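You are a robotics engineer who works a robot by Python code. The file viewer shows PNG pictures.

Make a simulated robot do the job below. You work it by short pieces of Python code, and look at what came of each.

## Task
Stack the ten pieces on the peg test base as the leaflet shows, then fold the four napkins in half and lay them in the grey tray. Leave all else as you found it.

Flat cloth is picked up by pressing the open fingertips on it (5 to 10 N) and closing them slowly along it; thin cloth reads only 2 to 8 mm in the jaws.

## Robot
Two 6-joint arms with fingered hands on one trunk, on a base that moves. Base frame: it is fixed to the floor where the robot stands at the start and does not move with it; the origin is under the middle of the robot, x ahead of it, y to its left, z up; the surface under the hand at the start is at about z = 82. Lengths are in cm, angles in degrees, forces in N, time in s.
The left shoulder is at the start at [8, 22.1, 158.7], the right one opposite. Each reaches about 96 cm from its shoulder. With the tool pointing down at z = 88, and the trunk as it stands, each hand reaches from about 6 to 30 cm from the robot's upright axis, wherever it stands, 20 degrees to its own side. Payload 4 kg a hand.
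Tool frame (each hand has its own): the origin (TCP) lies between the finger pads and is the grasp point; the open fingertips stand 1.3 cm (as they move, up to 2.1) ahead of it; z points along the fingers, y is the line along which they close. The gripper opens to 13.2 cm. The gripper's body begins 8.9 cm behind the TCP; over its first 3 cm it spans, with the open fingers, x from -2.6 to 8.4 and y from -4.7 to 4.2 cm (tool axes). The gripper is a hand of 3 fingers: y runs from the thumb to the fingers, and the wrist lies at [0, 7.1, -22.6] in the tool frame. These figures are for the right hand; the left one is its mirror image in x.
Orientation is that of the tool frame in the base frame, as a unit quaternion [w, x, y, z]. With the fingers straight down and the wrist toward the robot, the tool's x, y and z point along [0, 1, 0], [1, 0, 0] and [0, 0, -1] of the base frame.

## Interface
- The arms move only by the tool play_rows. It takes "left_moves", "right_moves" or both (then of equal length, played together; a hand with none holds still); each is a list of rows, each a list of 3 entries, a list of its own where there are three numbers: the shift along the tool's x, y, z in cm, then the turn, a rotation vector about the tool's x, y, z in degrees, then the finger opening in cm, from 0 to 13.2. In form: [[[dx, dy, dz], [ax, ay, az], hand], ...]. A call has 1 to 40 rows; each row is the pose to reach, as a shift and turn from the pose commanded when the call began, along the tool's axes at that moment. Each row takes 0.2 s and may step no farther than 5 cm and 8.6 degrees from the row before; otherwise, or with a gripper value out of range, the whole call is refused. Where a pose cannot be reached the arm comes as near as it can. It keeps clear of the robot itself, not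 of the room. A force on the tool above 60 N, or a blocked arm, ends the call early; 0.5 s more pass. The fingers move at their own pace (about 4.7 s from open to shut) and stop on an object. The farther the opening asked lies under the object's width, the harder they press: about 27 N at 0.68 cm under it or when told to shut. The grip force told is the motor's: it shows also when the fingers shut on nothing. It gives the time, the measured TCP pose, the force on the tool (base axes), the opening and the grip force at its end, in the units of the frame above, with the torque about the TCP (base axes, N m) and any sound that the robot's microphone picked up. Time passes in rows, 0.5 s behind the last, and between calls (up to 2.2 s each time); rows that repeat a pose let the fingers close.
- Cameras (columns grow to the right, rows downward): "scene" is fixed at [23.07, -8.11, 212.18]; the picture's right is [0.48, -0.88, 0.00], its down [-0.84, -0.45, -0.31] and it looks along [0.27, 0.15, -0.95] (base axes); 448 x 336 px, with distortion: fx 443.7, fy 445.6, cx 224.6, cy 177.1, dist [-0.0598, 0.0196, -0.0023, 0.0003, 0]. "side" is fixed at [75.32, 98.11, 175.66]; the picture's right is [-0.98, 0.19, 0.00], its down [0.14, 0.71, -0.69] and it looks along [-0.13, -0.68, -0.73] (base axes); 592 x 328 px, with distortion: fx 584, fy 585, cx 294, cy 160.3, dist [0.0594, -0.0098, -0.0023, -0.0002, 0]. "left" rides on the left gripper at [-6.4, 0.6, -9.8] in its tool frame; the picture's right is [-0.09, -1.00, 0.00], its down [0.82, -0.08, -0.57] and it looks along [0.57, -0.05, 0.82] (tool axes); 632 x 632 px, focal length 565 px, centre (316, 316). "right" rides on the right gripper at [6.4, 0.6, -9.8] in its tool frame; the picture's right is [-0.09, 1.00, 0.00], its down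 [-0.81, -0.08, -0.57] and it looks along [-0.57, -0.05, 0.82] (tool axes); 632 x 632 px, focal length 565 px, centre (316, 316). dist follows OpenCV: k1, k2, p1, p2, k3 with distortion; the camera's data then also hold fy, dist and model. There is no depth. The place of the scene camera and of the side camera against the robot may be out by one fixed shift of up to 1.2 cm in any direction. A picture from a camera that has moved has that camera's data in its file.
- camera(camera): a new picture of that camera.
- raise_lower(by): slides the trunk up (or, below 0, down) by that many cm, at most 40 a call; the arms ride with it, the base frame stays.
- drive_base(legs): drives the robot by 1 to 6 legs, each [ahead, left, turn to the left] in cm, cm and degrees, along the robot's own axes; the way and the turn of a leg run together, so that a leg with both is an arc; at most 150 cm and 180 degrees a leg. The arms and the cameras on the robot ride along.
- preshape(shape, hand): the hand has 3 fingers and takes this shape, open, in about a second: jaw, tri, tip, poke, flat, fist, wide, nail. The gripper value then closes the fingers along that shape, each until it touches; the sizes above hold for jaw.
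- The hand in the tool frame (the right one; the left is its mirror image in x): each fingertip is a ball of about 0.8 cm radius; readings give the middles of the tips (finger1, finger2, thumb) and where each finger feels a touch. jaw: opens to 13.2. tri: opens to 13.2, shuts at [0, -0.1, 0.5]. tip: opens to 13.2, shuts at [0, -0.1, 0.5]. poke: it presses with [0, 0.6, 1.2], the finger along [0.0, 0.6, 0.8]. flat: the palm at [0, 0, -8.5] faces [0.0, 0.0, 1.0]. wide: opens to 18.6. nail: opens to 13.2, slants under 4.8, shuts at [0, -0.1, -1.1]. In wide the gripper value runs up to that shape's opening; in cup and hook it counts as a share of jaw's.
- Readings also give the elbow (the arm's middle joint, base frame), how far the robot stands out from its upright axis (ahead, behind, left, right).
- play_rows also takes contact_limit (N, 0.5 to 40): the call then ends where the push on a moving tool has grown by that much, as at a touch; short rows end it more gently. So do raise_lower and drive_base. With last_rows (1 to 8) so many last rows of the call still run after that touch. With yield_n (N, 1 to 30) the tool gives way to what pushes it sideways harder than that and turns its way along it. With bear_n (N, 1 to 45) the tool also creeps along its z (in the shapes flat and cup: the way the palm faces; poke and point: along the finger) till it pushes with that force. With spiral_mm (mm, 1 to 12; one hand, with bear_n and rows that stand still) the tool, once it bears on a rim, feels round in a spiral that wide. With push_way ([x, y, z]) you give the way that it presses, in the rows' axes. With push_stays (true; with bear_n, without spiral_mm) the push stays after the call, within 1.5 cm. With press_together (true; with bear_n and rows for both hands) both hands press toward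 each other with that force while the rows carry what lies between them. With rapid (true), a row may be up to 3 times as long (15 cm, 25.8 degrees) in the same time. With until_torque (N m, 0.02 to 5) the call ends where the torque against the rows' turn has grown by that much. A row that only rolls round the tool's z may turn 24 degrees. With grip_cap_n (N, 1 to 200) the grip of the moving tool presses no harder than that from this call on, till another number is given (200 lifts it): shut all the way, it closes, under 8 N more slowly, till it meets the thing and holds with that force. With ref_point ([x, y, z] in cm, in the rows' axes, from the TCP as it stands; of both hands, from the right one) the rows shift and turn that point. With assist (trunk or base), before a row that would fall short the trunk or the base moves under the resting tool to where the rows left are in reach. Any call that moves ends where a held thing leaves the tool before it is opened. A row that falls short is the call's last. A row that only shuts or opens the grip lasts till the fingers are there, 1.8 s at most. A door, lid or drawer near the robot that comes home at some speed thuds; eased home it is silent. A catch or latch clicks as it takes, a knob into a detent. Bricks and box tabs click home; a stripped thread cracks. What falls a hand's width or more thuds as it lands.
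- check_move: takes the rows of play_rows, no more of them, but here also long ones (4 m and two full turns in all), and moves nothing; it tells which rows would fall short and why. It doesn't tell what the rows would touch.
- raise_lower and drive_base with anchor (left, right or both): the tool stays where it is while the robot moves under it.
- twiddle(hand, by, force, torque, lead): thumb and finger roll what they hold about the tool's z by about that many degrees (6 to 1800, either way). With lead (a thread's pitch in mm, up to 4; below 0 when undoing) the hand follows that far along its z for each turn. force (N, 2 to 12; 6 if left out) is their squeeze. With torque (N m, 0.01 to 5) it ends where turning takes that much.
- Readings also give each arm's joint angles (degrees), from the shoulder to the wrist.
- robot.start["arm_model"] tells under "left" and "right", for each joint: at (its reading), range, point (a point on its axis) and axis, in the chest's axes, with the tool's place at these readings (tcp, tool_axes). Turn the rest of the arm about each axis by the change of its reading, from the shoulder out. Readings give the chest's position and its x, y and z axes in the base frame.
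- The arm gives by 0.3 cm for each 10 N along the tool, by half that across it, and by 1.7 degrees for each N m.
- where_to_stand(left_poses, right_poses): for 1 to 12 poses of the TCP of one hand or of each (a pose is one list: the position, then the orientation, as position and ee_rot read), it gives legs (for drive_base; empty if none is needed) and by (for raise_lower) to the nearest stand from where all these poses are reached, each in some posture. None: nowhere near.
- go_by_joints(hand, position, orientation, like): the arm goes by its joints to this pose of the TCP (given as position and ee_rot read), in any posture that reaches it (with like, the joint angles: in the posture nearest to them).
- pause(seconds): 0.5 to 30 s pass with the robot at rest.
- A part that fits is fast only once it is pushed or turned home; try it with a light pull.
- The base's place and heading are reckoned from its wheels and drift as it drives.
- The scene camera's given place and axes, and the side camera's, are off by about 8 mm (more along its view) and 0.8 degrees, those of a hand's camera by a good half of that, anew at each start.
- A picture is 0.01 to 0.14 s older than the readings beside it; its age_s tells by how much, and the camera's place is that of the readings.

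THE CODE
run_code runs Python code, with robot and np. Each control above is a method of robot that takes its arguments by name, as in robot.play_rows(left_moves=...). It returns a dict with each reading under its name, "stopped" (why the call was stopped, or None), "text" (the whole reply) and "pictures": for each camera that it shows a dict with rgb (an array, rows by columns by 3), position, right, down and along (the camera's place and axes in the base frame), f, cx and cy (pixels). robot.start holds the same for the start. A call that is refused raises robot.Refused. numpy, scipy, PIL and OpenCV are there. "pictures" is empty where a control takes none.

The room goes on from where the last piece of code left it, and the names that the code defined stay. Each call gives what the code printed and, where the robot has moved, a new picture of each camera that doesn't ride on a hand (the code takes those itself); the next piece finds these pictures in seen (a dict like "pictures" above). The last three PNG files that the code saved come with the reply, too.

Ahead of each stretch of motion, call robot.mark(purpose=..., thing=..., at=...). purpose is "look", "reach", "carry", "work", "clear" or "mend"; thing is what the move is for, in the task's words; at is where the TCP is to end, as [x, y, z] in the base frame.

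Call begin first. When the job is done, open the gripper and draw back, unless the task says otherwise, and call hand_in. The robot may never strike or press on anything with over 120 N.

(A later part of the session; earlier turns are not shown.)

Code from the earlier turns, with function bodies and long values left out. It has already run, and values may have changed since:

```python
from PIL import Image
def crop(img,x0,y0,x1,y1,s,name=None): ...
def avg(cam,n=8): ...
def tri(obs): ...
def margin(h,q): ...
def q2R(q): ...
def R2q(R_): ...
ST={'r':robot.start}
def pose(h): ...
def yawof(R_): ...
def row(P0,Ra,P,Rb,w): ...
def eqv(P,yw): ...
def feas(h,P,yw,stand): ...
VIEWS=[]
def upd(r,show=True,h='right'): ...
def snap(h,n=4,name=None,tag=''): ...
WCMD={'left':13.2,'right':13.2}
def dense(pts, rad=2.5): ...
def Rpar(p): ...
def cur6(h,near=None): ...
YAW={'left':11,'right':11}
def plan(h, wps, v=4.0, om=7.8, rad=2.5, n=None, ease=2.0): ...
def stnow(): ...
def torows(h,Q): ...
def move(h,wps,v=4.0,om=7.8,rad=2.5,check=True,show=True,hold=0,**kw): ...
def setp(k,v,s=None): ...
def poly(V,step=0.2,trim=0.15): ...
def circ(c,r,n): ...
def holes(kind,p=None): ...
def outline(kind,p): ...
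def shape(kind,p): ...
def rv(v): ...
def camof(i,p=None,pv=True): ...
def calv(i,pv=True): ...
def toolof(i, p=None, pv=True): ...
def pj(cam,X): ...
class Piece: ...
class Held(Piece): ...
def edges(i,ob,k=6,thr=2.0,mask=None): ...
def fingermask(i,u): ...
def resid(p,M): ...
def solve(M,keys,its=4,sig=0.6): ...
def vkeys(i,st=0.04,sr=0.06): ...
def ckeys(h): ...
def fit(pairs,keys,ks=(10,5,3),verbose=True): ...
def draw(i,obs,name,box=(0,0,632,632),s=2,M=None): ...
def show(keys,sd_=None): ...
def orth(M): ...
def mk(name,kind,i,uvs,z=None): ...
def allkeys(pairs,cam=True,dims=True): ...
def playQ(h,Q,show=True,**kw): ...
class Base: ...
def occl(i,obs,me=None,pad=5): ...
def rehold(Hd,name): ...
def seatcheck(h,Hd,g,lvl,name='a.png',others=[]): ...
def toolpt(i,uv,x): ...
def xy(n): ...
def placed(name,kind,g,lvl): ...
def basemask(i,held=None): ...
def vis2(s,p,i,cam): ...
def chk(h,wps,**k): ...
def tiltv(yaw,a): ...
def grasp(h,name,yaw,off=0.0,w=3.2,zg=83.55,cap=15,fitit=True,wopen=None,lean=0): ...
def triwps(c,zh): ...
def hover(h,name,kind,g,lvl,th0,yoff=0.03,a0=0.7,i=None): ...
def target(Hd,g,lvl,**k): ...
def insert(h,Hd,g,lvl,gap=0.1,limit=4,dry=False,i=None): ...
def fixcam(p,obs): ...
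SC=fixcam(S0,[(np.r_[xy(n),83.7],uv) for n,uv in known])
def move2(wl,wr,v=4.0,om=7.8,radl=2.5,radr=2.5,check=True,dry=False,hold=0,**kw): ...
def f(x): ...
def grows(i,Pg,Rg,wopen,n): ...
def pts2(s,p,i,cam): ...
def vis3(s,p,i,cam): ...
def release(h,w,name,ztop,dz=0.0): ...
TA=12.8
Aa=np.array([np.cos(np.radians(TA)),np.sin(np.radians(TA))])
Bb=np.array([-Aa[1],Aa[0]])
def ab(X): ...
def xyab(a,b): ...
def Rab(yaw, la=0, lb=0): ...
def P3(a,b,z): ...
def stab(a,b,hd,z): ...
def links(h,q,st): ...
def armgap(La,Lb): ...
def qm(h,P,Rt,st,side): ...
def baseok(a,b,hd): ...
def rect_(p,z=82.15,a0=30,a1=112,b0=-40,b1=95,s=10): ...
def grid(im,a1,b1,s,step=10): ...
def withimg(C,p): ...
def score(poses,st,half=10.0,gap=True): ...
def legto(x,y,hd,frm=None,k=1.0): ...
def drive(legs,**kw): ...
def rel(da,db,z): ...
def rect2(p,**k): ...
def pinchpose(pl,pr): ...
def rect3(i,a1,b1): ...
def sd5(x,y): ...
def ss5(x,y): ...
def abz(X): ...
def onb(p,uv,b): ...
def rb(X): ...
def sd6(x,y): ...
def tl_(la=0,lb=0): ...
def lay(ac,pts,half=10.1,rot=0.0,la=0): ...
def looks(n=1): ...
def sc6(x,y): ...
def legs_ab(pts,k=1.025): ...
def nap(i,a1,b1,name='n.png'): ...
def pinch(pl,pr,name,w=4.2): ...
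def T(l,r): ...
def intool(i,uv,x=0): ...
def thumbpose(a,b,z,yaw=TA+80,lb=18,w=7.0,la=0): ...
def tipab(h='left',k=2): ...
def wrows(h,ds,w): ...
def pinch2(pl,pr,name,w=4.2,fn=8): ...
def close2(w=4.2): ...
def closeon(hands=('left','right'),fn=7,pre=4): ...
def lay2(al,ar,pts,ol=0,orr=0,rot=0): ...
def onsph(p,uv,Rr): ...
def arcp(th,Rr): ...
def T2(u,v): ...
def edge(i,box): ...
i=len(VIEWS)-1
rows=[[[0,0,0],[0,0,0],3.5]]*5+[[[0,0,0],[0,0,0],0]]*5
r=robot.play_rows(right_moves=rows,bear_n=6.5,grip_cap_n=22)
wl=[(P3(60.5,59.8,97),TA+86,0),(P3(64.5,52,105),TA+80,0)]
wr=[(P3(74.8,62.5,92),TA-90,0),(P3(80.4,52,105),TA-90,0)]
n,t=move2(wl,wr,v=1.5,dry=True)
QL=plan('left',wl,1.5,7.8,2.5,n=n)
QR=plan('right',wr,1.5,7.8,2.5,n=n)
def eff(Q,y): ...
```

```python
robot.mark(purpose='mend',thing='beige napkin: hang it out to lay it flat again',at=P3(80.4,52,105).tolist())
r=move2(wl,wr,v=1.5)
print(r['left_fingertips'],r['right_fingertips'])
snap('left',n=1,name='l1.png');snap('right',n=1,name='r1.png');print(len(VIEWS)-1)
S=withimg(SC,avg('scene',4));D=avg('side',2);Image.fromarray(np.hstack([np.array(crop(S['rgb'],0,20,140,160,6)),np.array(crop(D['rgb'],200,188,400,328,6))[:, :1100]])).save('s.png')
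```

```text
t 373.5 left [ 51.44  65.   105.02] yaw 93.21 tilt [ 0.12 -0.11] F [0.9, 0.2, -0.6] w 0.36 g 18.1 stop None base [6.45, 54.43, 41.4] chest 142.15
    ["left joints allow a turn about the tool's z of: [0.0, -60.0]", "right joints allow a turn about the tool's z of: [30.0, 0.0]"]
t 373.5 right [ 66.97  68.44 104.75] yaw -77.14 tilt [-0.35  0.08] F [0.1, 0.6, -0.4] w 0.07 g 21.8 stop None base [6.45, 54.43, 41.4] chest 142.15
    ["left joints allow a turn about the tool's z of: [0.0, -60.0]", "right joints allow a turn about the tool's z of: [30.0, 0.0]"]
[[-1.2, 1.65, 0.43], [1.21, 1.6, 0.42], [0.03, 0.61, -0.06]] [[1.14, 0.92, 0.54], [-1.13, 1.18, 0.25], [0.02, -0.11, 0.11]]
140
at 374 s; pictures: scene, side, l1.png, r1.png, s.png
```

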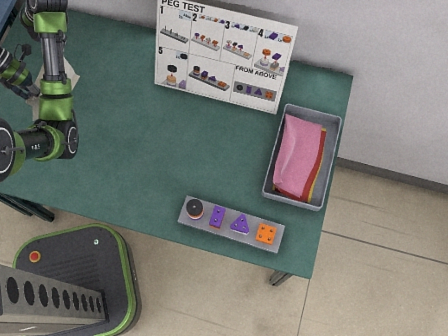

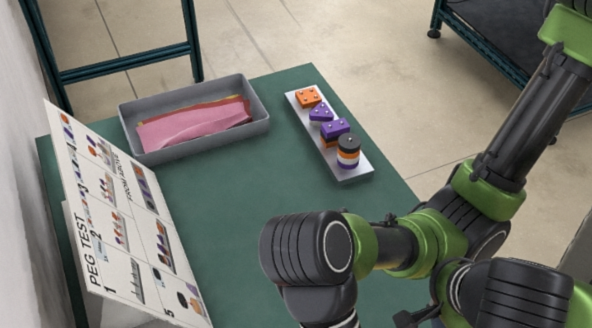

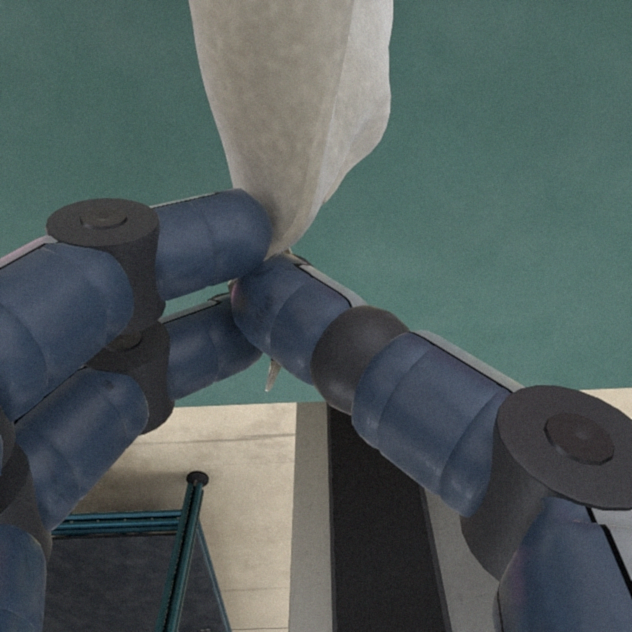

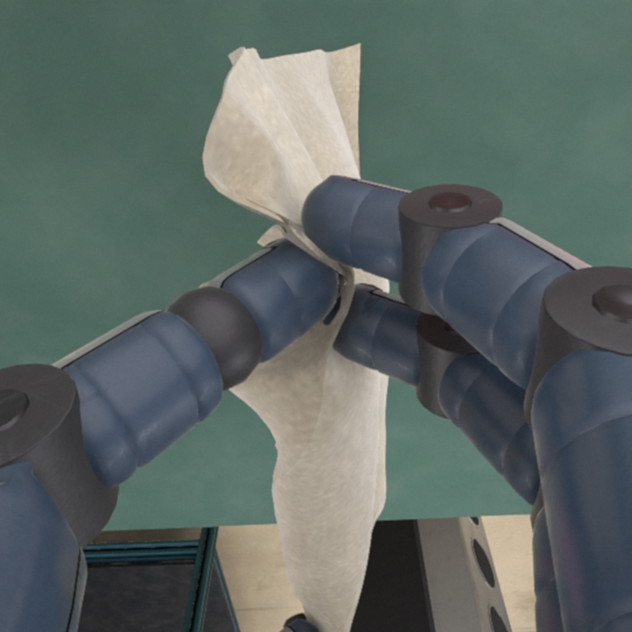

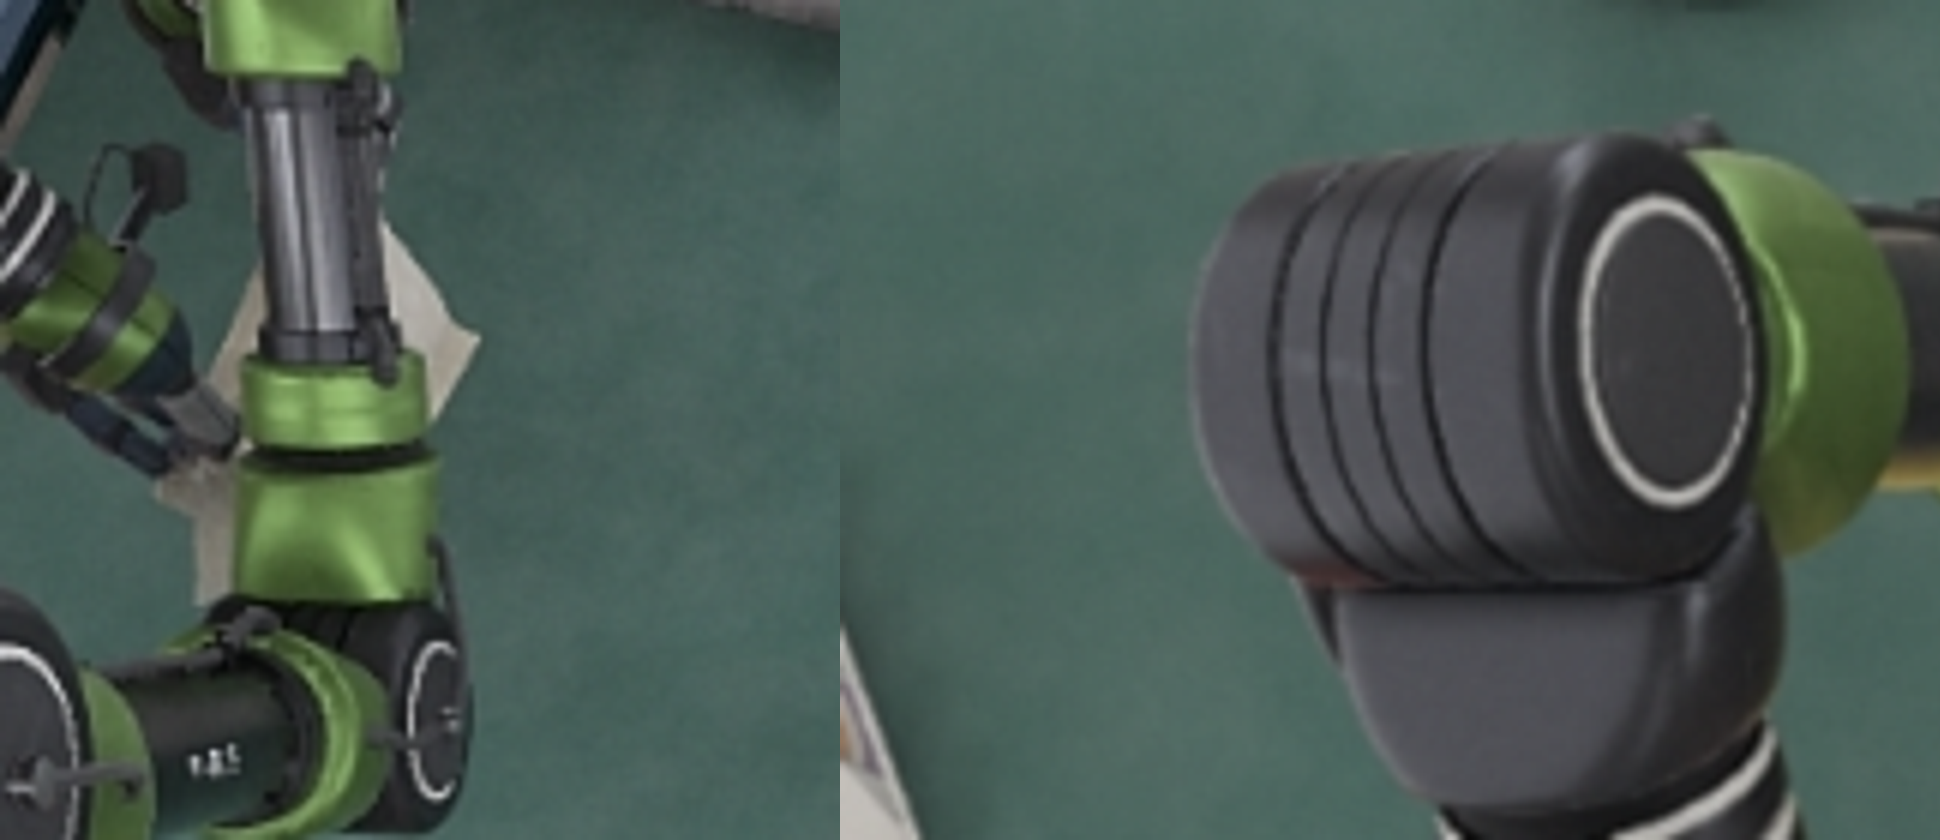

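```python
R_=calv(140);S2=dict(S);OFF=np.r_[1.7*Aa-2.6*Bb,0];S2['position']=S['position']+OFF
X,e=tri([(R_,(360,44)),(S2,(480/6,20+340/6))]);print(abz(X),e)
X,e=tri([(R_,(325,51)),(S2,(448/6,20+315/6))]);print(abz(X),e)
crop(VIEWS[140]['rgb'],170,20,430,440,3,'c.png')
for bend in (70,72):
    wl=[(P3(64.5,53.5,102.5),TA+80,0),(P3(64.5,62,93),TA+75,0),(P3(64.5,bend,85),TA+72,0)]
    wr=[(P3(80.4,53.5,102.5),TA-90,0),(P3(80.4,62,93),TA-92,0),(P3(80.4,bend,85),TA-95,0)]
    print(move2(wl,wr,v=1.5,dry=True))
```

```text
[81.7 49.8 88.2] [np.float64(0.10527107899073136), np.float64(0.10527107899073104)]
[81.8 51.2 89.8] [np.float64(0.06713167276873626), np.float64(0.06713167276876104)]
(20, 'every row is in reach\nleft fingertips at the last pose, as now bent (base frame): [[48.8, 84.2, 84.6], [46.4, 84.4, 84.6], [47.5, 83.3, 85.0]]\nright fingertips at the last pose, as now bent (base frame): [[64.2, 85.5, 84.4], [61.9, 84.8, 84.6], [62.9, 86.3, 84.7]]')
(21, 'every row is in reach\nleft fingertips at the last pose, as now bent (base frame): [[48.3, 86.1, 84.7], [45.9, 86.3, 84.7], [47.0, 85.2, 85.1]]\nright fingertips at the last pose, as now bent (base frame): [[63.8, 87.4, 84.5], [61.4, 86.8, 84.6], [62.4, 88.2, 84.7]]')
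at 374 s; pictures: scene, side, c.png
```

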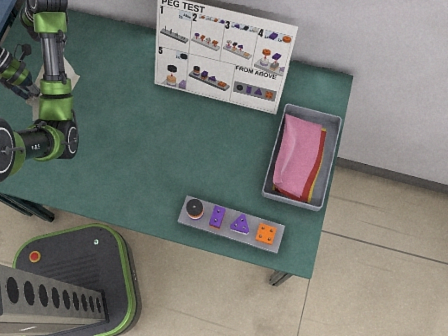

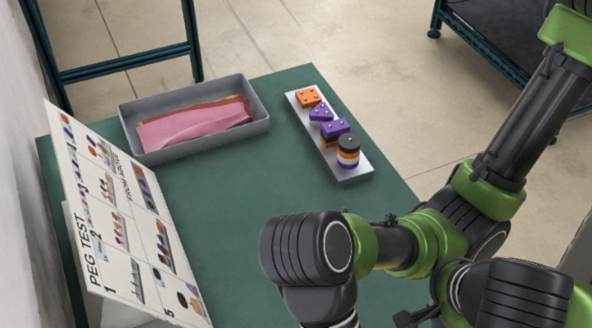

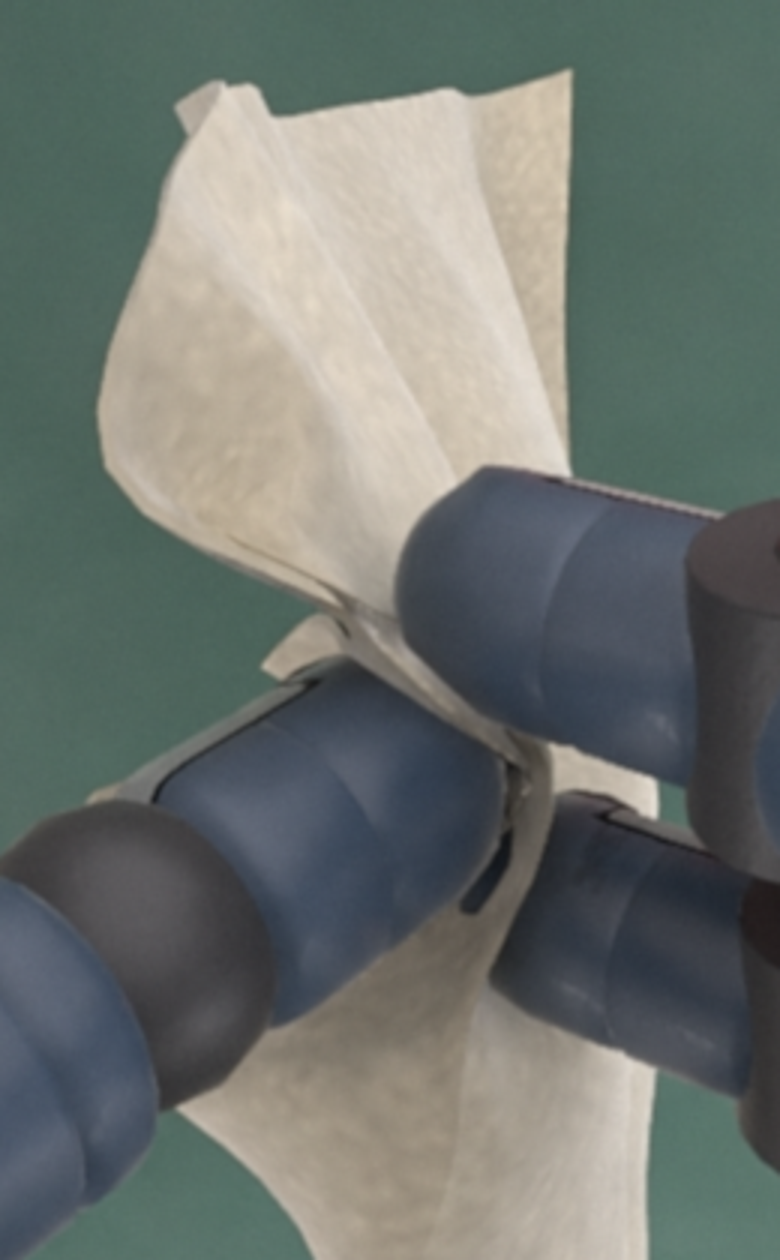

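```python
wl=[(P3(64.5,53,99),TA+78,0),(P3(64.5,62.5,90.5),TA+75,0),(P3(64.5,68,86),TA+73,0),(P3(64.5,72,85),TA+72,0)]
wr=[(P3(80.4,53,99),TA-90,0),(P3(80.4,62.5,90.5),TA-92,0),(P3(80.4,68,86),TA-94,0),(P3(80.4,72,85),TA-95,0)]
r=move2(wl,wr,v=1.5)
print(r['left_fingertips'],r['right_fingertips'])
snap('left',n=1,name='l1.png');snap('right',n=1,name='r1.png');print(len(VIEWS)-1)
S=withimg(SC,avg('scene',4));crop(S['rgb'],0,0,140,160,6,'s.png')
```

```text
t 379.9 left [47.06 84.63 85.09] yaw 84.73 tilt [-0.33  0.24] F [-0.1, -0.2, -0.5] w 0.36 g 17.9 stop None base [6.45, 54.43, 41.4] chest 142.15
    ["left joints allow a turn about the tool's z of: [10.0, -90.0]", "right joints allow a turn about the tool's z of: [40.0, -100.0]"]
t 379.9 right [62.41 88.11 85.  ] yaw -81.74 tilt [-0.13  0.22] F [0.3, -0.3, 0.2] w 0.07 g 22.2 stop None base [6.45, 54.43, 41.4] chest 142.15
    ["left joints allow a turn about the tool's z of: [10.0, -90.0]", "right joints allow a turn about the tool's z of: [40.0, -100.0]"]
[[-1.2, 1.65, 0.43], [1.21, 1.6, 0.42], [0.03, 0.61, -0.06]] [[1.24, 1.11, 0.46], [-1.13, 1.18, 0.25], [0.02, -0.11, 0.11]]
142
at 380 s; pictures: scene, side, l1.png, r1.png, s.png
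```

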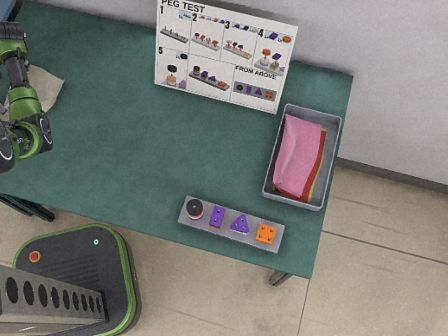

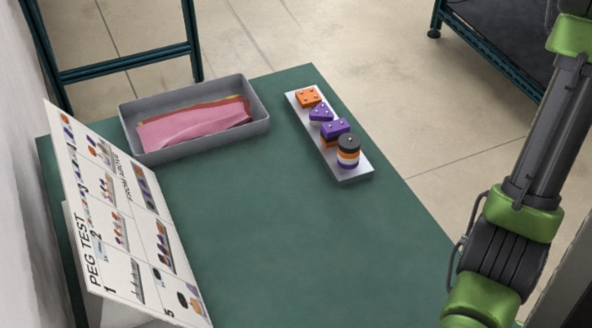

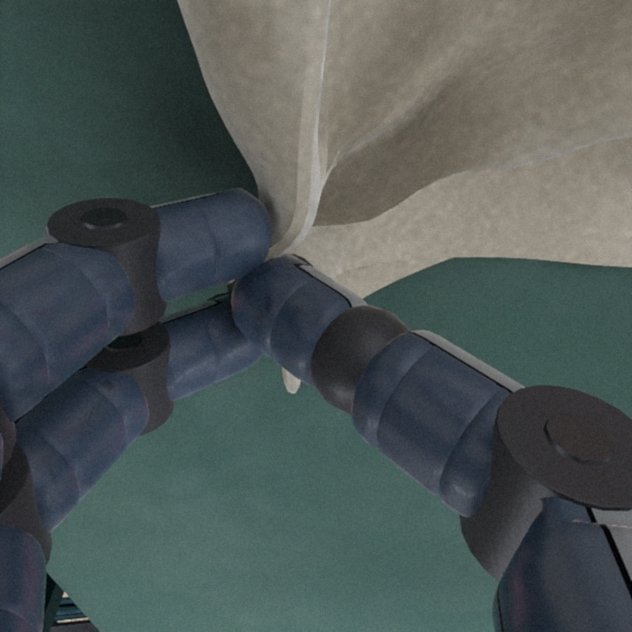

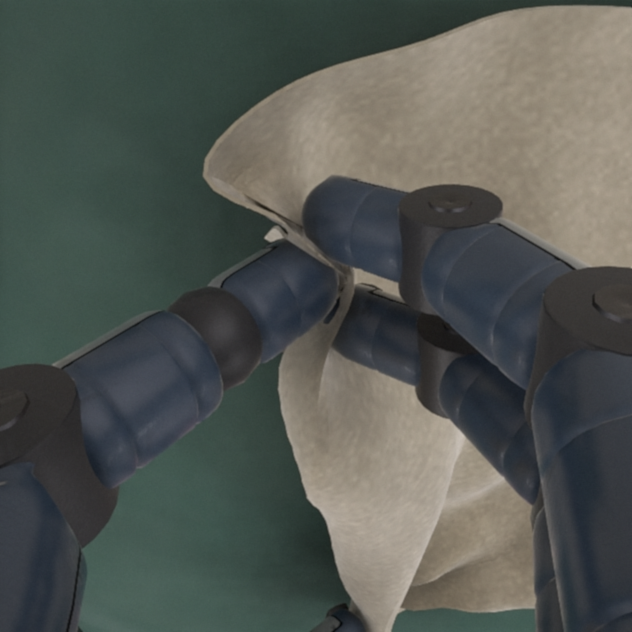

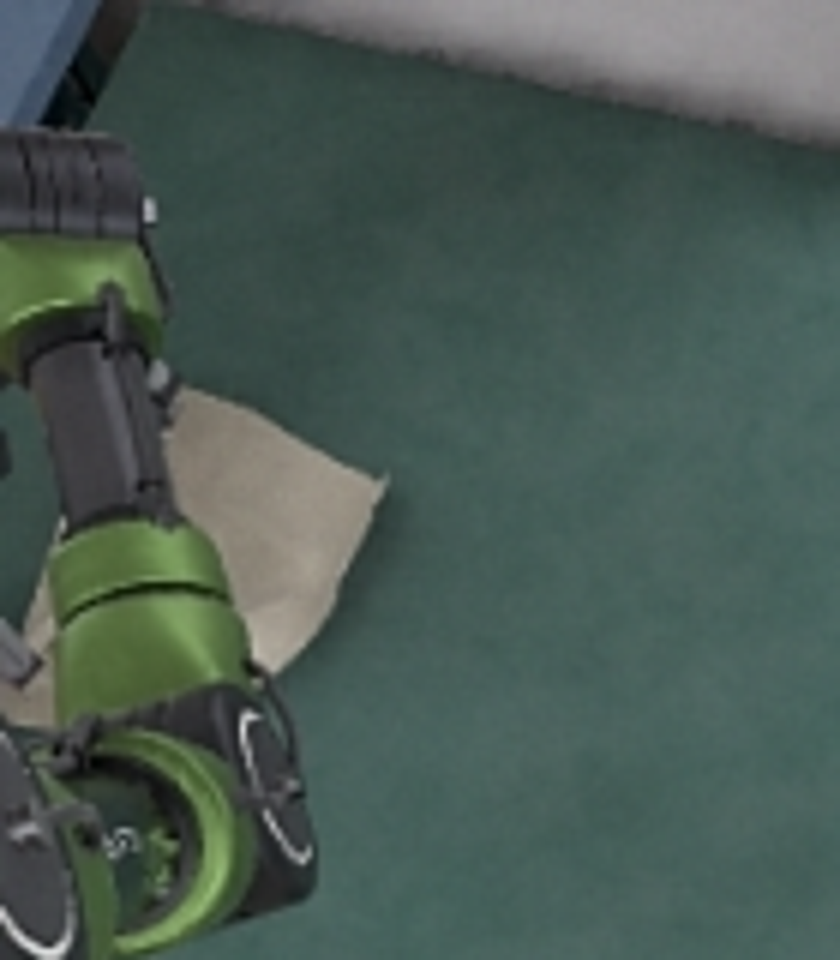

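```python
r=robot.play_rows(right_moves=[[[0,0,0],[0,0,0],3.0]]*1);upd(r,True,'right');WCMD['right']=3.0
r=move('right',[(P3(80.6,72,89),TA-95,5),(P3(83.5,66.5,94),TA-102,5.4)],v=1.8,rad=2)
snap('right',n=3,name='r1.png');i=len(VIEWS)-1;print(i)
Image.fromarray(grid(rect_(calv(i),z=82.2,a0=58,a1=92,b0=50,b1=84,s=26),92,84,26,5)).save('n.png')
```

```text
t 380.9 right [62.41 88.11 85.01] yaw -81.74 tilt [-0.13  0.22] F [0.1, -0.3, 0.6] w 3.24 g 0.1 stop None base [6.45, 54.43, 41.4] chest 142.15
    ['left_mean force: [-0.14, -0.01, -0.57]', 'right_mean force: [0.17, -0.21, 0.41]', "right joints allow a turn about the tool's z of: [40.0, -100.0]"]
t 383.2 right [66.62 83.41 94.05] yaw -89.54 tilt [ 0.   -0.23] F [-0.1, 0.4, 0.2] w 5.33 g 0.1 stop None base [6.45, 54.43, 41.4] chest 142.15
    ["right joints allow a turn about the tool's z of: [30.0, -60.0]"]
143
at 383 s; pictures: scene, side, r1.png, n.png
```

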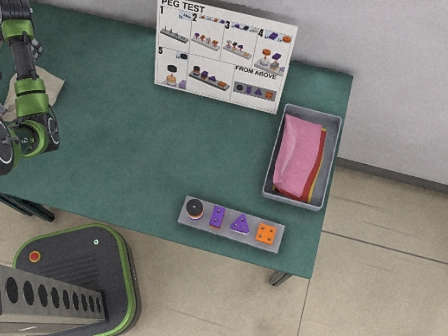

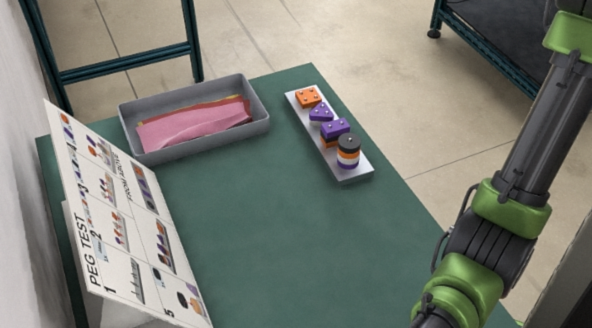

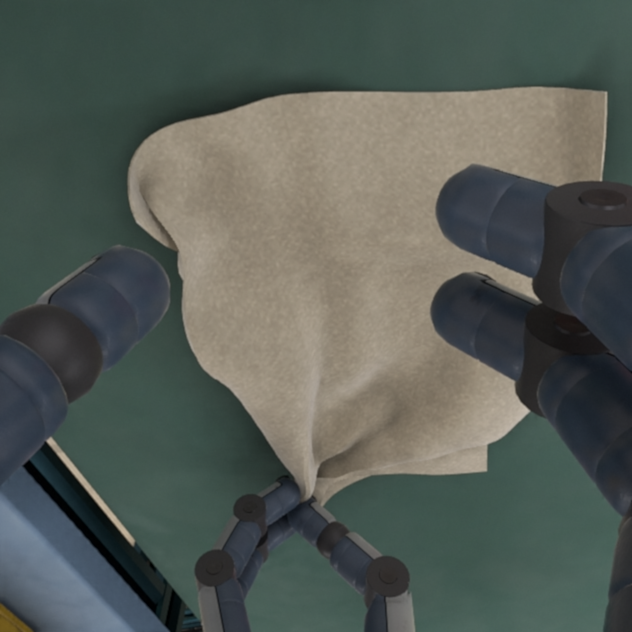

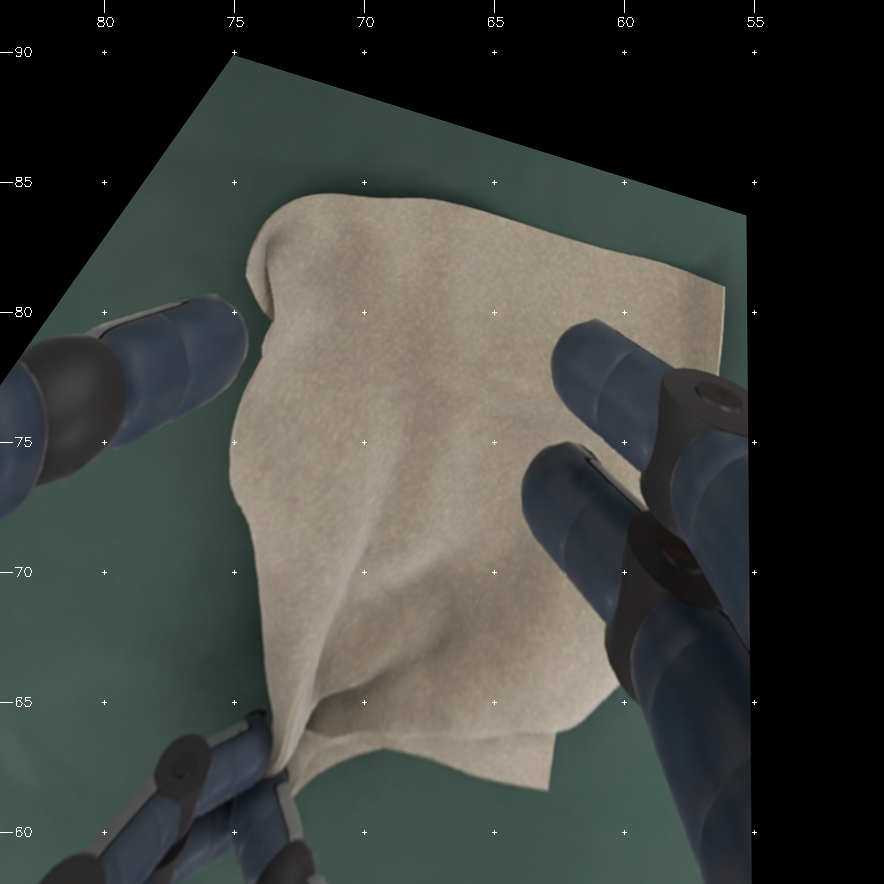

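```python
pr=(81.3,68.45);w=5.1;yr=TA-103
robot.mark(purpose='mend',thing='beige napkin: pinch the far end of the fold line again',at=P3(*pr,83.4).tolist())
r=move('right',[(P3(*pr,87.5),yr,w),(P3(*pr,83.8),yr,w)],v=2,rad=2)
snap('right',n=1,name='r0.png');i=len(VIEWS)-1
Image.fromarray(grid(rect_(calv(i),z=82.2,a0=70,a1=88,b0=59,b1=77,s=40),88,77,40,5)).save('n.png')
```

```text
t 385.3 right [64.22 84.72 83.78] yaw -89.89 tilt [ 0.34 -0.11] F [0.1, 0.4, 0.6] w 5.18 g 0.2 stop None base [6.45, 54.43, 41.4] chest 142.15
    ["right joints allow a turn about the tool's z of: [30.0, -310.0]"]
at 385 s; pictures: scene, side, r0.png, n.png
```

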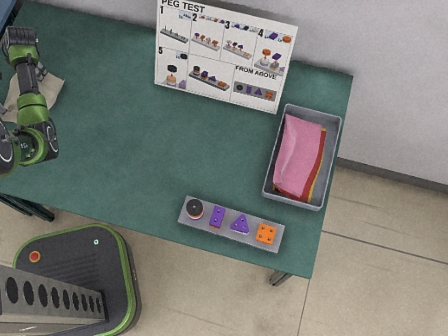

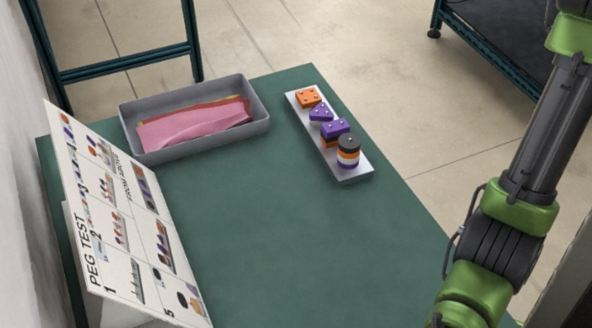

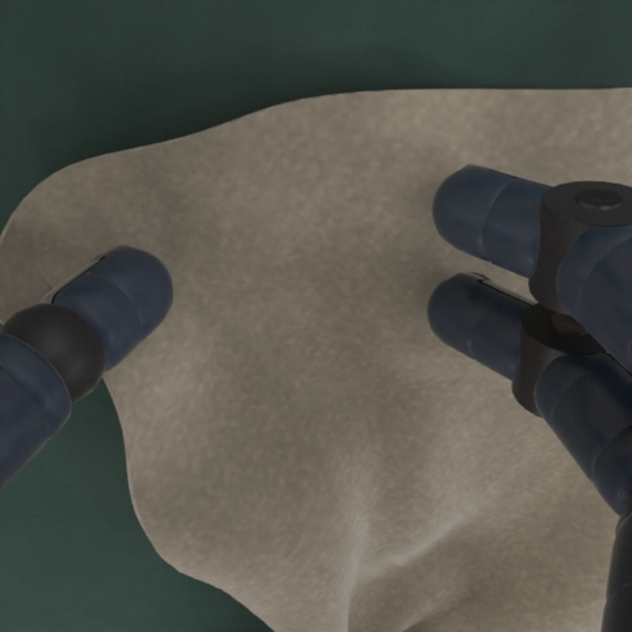

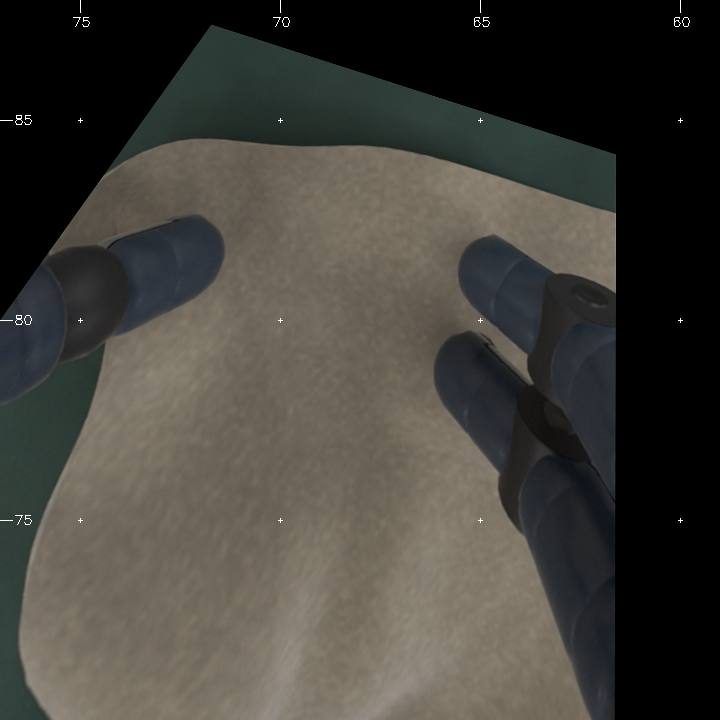

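```python
rows=[[[0,0,0],[0,0,0],w]]*5+[[[0,0,0],[0,0,0],0]]*6
r=robot.play_rows(right_moves=rows,bear_n=6.5,grip_cap_n=22);upd(r,True,'left');upd(r,True,'right');WCMD['right']=0
print(r['left_fingertips'],r['right_fingertips'])
snap('left',n=2,name='l1.png');snap('right',n=2,name='r1.png');print(len(VIEWS)-1)
def effp(h):
    t=np.array(ST['r'][h+'_fingertips']);P,Rt=pose(h);return P+Rt@((t[0]+t[1])/4+t[2]/2)
print(abz(effp('left')),abz(effp('right')),np.linalg.norm(effp('left')-effp('right')))
```

```text
t 390.6 left [47.04 84.6  85.09] yaw 84.73 tilt [-0.33  0.24] F [-0.3, -0.3, -0.6] w 0.36 g 18.3 stop None base [6.45, 54.44, 41.4] chest 142.15
    ['left_mean force: [-0.4, -0.31, -0.54]', 'right_mean force: [0.46, -0.86, 6.07]', "right joints allow a turn about the tool's z of: [30.0, -120.0]"]
t 390.6 right [64.24 84.74 83.44] yaw -90.00 tilt [0.23 0.23] F [1.3, -0.9, 6.1] w 0.29 g 22.0 stop None base [6.45, 54.44, 41.4] chest 142.15
    ['left_mean force: [-0.4, -0.31, -0.54]', 'right_mean force: [0.46, -0.86, 6.07]', "right joints allow a turn about the tool's z of: [30.0, -120.0]"]
[[-1.2, 1.65, 0.43], [1.21, 1.6, 0.42], [0.03, 0.61, -0.06]] [[1.23, 1.91, 0.27], [-1.25, 1.04, 0.41], [0.01, 0.19, 0.18]]
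146
[64.9 73.1 84.9] [81.2 67.6 83.2] 17.29913514032783
at 391 s; pictures: scene, side, l1.png, r1.png
```

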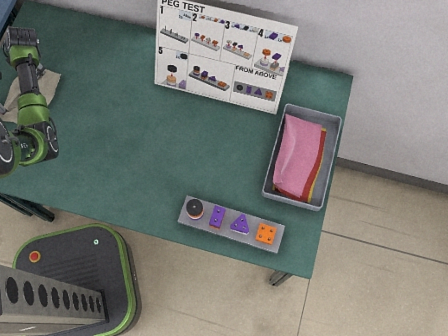

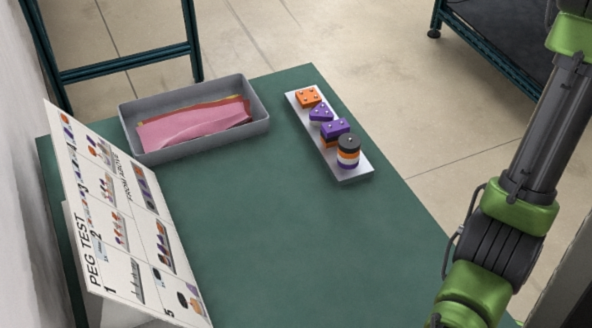

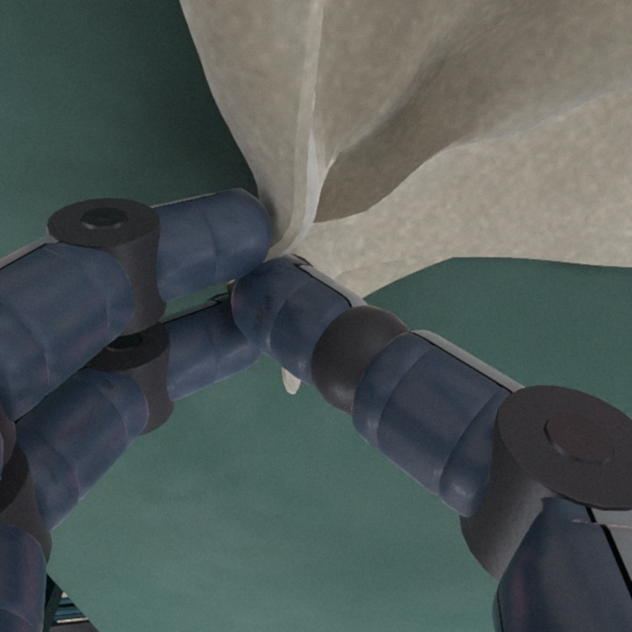

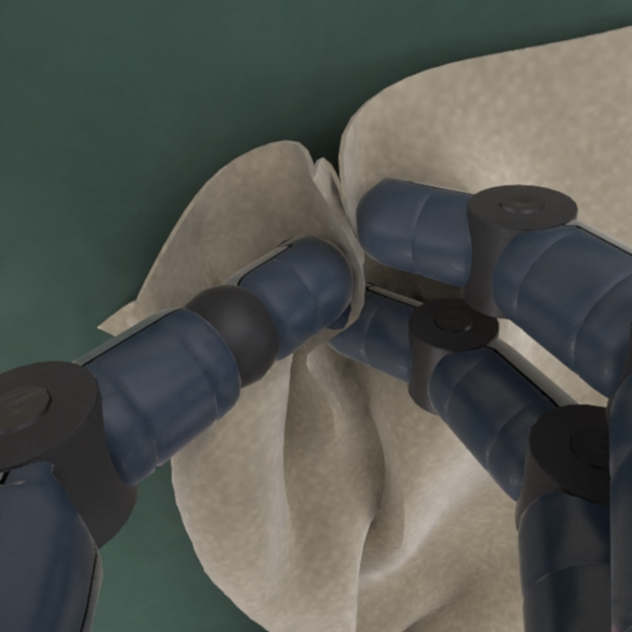

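```python
robot.mark(purpose='work',thing='beige napkin: lift by its midline so that it folds in half',at=P3(86,66.8,102.5).tolist())
pl=abz(pose('left')[0]);pr=abz(pose('right')[0])
wl=[(P3(pl[0],pl[1],89),YAW['left'],0),(P3(66,69.5,96),TA+80,0),(P3(68.3,64.9,102.5),TA+90,0)]
wr=[(P3(pr[0],pr[1],88.5),YAW['right'],0),(P3(83.2,67.7,96),TA-100,0),(P3(86.1,66.8,102.5),TA-90,0)]
n,t=move2(wl,wr,v=1.3,dry=True);print(n,t.split('\n')[0])
QL=plan('left',wl,1.3,7.8,2.5,n=n);QR=plan('right',wr,1.3,7.8,2.5,n=n)
print(np.round(np.linalg.norm(eff(QL,1.1)-eff(QR,0.8),axis=1),1))
r=move2(wl,wr,v=1.3)
print(r['left_fingertips'],r['right_fingertips'])
snap('left',n=1,name='l1.png');snap('right',n=1,name='r1.png');print(len(VIEWS)-1)
S=withimg(SC,avg('scene',4));crop(S['rgb'],0,0,140,160,6,'s.png')
```

```text
18 every row is in reach
[17.3 17.3 17.3 17.2 17.1 17.  17.  17.  17.  16.9 16.9 17.  17.1 17.2 17.4 17.6 17.8 17.8]
t 395.0 left [ 52.1   78.44 102.51] yaw 102.63 tilt [ 0.35 -0.08] F [1.1, -0.8, -0.7] w 0.32 g 17.8 stop None base [6.45, 54.43, 41.4] chest 142.15
    ["left joints allow a turn about the tool's z of: [0.0, -70.0]", "right joints allow a turn about the tool's z of: [50.0, -30.0]"]
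t 395.0 right [ 69.11  84.19 102.15] yaw -77.60 tilt [-0.11 -0.01] F [0.2, 0.2, -0.1] w 0.22 g 22.1 stop None base [6.45, 54.43, 41.4] chest 142.15
    ["left joints allow a turn about the tool's z of: [0.0, -70.0]", "right joints allow a turn about the tool's z of: [50.0, -30.0]"]
[[-1.2, 1.65, 0.43], [1.2, 1.44, 0.32], [0.03, 0.61, -0.06]] [[1.17, 1.9, 0.26], [-1.25, 1.04, 0.41], [0.01, 0.19, 0.18]]
148
at 396 s; pictures: scene, side, l1.png, r1.png, s.png
```

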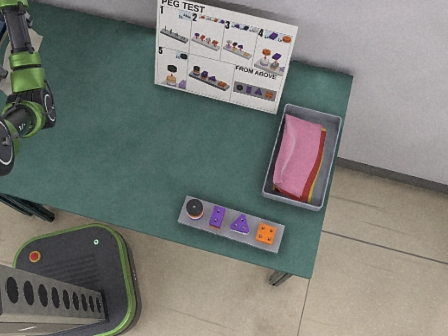

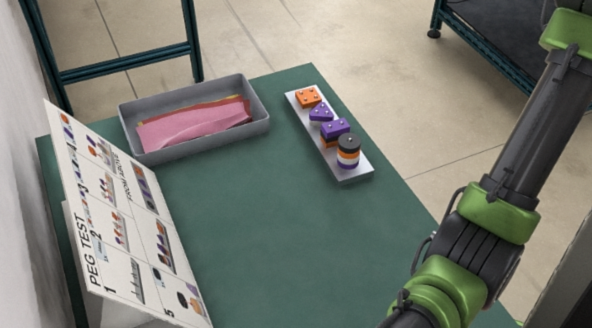

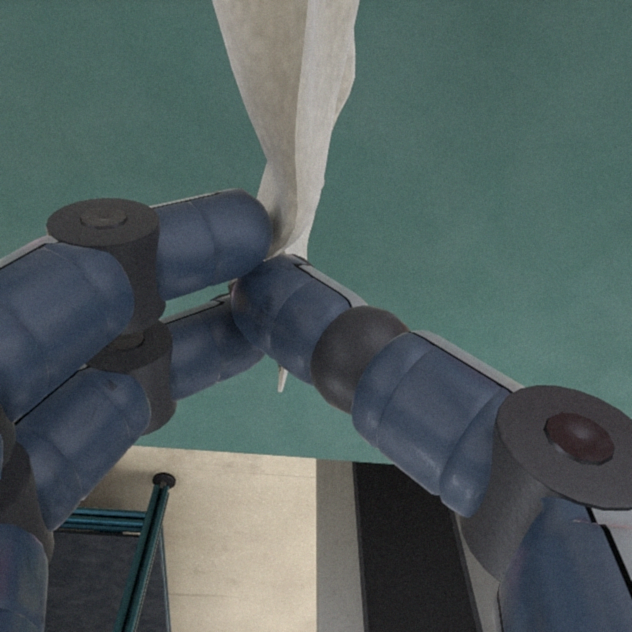

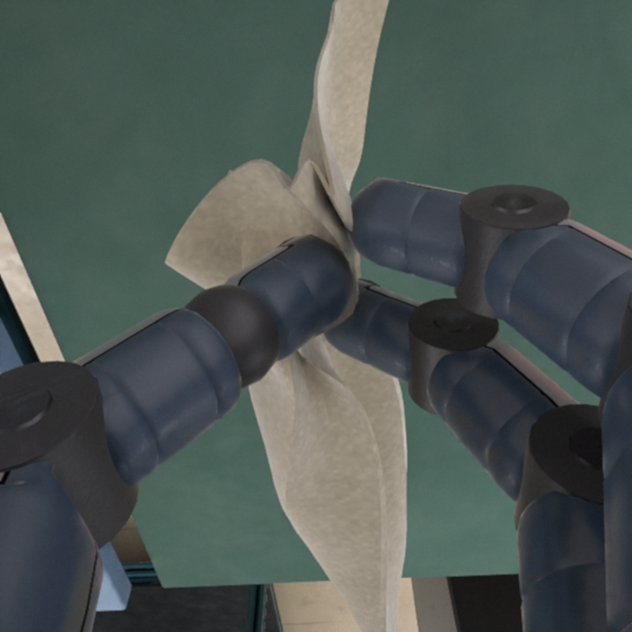

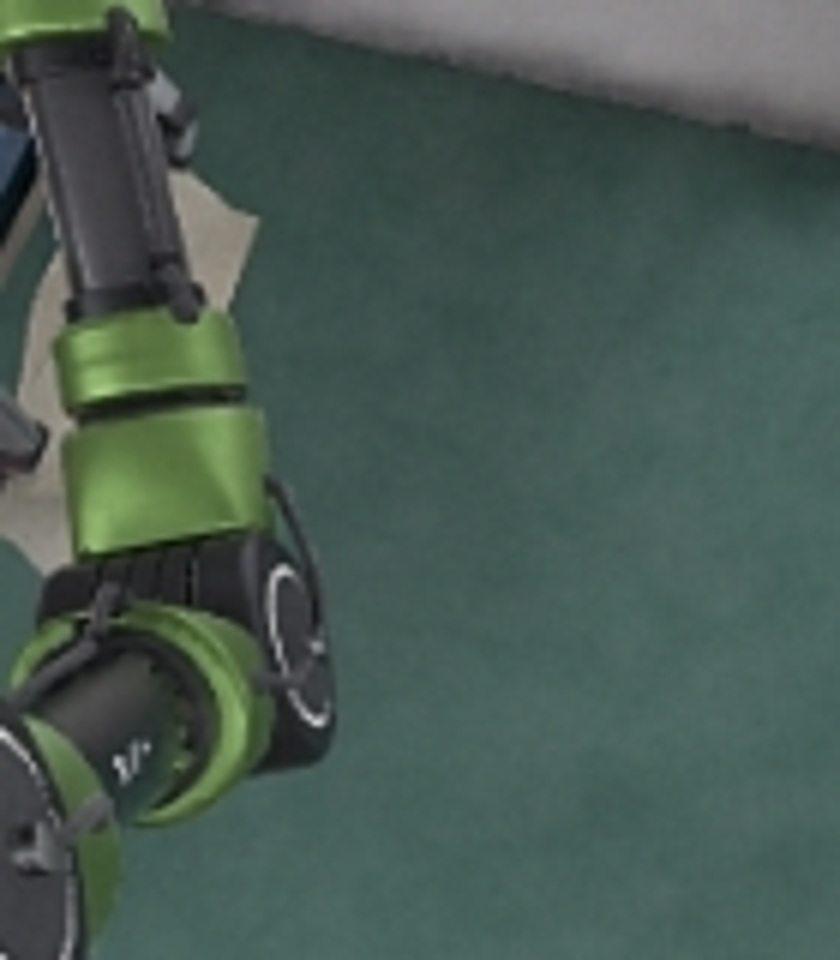

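```python
R_=calv(148);L_=calv(147);S2=dict(S);S2['position']=S['position']+OFF
Pp=effp('right');print(abz(Pp),abz(effp('left')))
for Rr in (10,11,12,12.8):
    print(Rr,'far-left',onsph(R_,(165,263),Rr),'far-right',onsph(S2,(260/6,217/6),Rr))
crop(VIEWS[148]['rgb'],140,0,440,632,2,'c.png')
```

```text
[ 86.   66.  101.9] [ 68.2  66.  102.3]
10 far-left [array([ 91.3,  66.2, 110.4]), array([82.7, 72. , 94.6])] far-right [array([ 83.4,  56.7, 104.8]), array([90.2, 64.7, 92.9])]
11 far-left [array([ 91.8,  65.9, 111.3]), array([82.2, 72.3, 93.7])] far-right [array([ 82.9,  56.1, 105.7]), array([90.7, 65.3, 92. ])]
12 far-left [array([ 92.3,  65.6, 112.1]), array([81.8, 72.6, 92.8])] far-right [array([ 82.4,  55.5, 106.6]), array([91.2, 65.9, 91.1])]
12.8 far-left [array([ 92.6,  65.4, 112.8]), array([81.4, 72.8, 92.2])] far-right [array([ 82. ,  55.1, 107.3]), array([91.6, 66.3, 90.4])]
at 396 s; pictures: c.png
```

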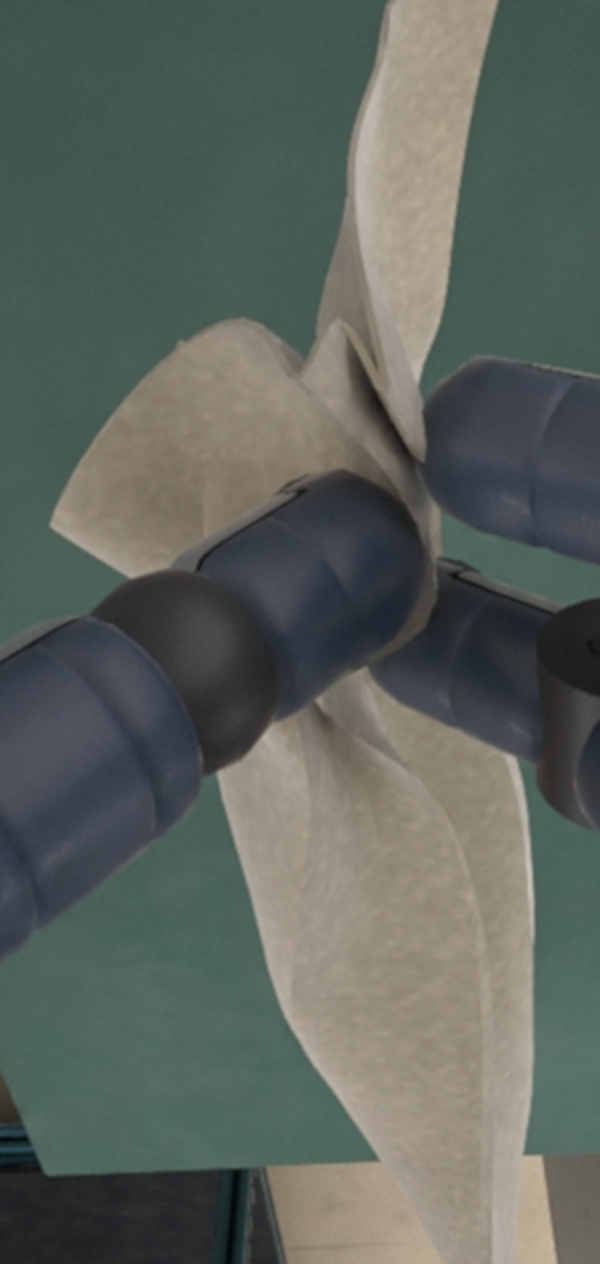

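```python
def tcp_for(h,a,b,z,yaw,tl=(0,0)):
    t=np.array(ST['r'][h+'_fingertips']);c=(t[0]+t[1])/4+t[2]/2;Rt=Rpar(np.r_[0,0,0,yaw,tl,0]);return (P3(a,b,z)-Rt@c,yaw,0,list(tl))
robot.mark(purpose='carry',thing='beige napkin to the grey tray',at=P3(84,-28,85.5).tolist())
wl=[tcp_for('left',72.3,64,102.2,TA+90)];wr=[tcp_for('right',90.5,64,102.2,TA-116)]
print(move2(wl,wr,v=1.0,om=5,dry=True))
r=move2(wl,wr,v=1.0,om=5,contact_limit=3)
print(abz(effp('left')),abz(effp('right')),np.linalg.norm(effp('left')-effp('right')),r['left_fingertips'],r['right_fingertips'])
snap('left',n=1,name='l1.png');snap('right',n=1,name='r1.png');print(len(VIEWS)-1)
S=withimg(SC,avg('scene',4));crop(S['rgb'],0,0,140,160,6,'s.png')
```

```text
(8, 'every row is in reach\nleft fingertips at the last pose, as now bent (base frame): [[57.3, 79.2, 102.0], [55.0, 78.6, 102.0], [56.4, 78.0, 102.4]]\nright fingertips at the last pose, as now bent (base frame): [[75.1, 81.3, 102.3], [72.9, 82.5, 102.0], [74.3, 83.1, 102.3]]')
t 398.3 left [ 55.74  77.69 102.38] yaw 102.63 tilt [ 0.35 -0.08] F [2.4, -0.2, 0.2] w 0.32 g 18.0 stop stopped in row 7 (right hand): the force on the tool changed by as much as was asked; the commanded pose now lies on the row's line, as far along as the tool got base [6.45, 54.43, 41.4] chest 142.15
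    ["left joints allow a turn about the tool's z of: [10.0, -70.0]", "right joints allow a turn about the tool's z of: [30.0, -60.0]", "stopped in row 7 (right hand): the force on the tool changed by as much as was asked; the commanded pose now lies on the row's line, as far along as the tool got"]
t 398.3 right [ 73.17  83.5  102.43] yaw -98.72 tilt [-0.02 -0.23] F [-1.0, -0.5, -0.3] w 0.22 g 21.5 stop stopped in row 7 (right hand): the force on the tool changed by as much as was asked; the commanded pose now lies on the row's line, as far along as the tool got base [6.45, 54.43, 41.4] chest 142.15
    ["left joints allow a turn about the tool's z of: [10.0, -70.0]", "right joints allow a turn about the tool's z of: [30.0, -60.0]", "stopped in row 7 (right hand): the force on the tool changed by as much as was asked; the commanded pose now lies on the row's line, as far along as the tool got"]
[ 71.5  64.5 102.2] [ 89.5  64.4 102.2] 18.003736322043572 [[-1.2, 1.65, 0.43], [1.31, 1.53, 0.37], [0.03, 0.61, -0.06]] [[1.17, 1.9, 0.26], [-1.25, 1.04, 0.41], [0.01, 0.19, 0.18]]
150
at 399 s; pictures: scene, side, l1.png, r1.png, s.png
```

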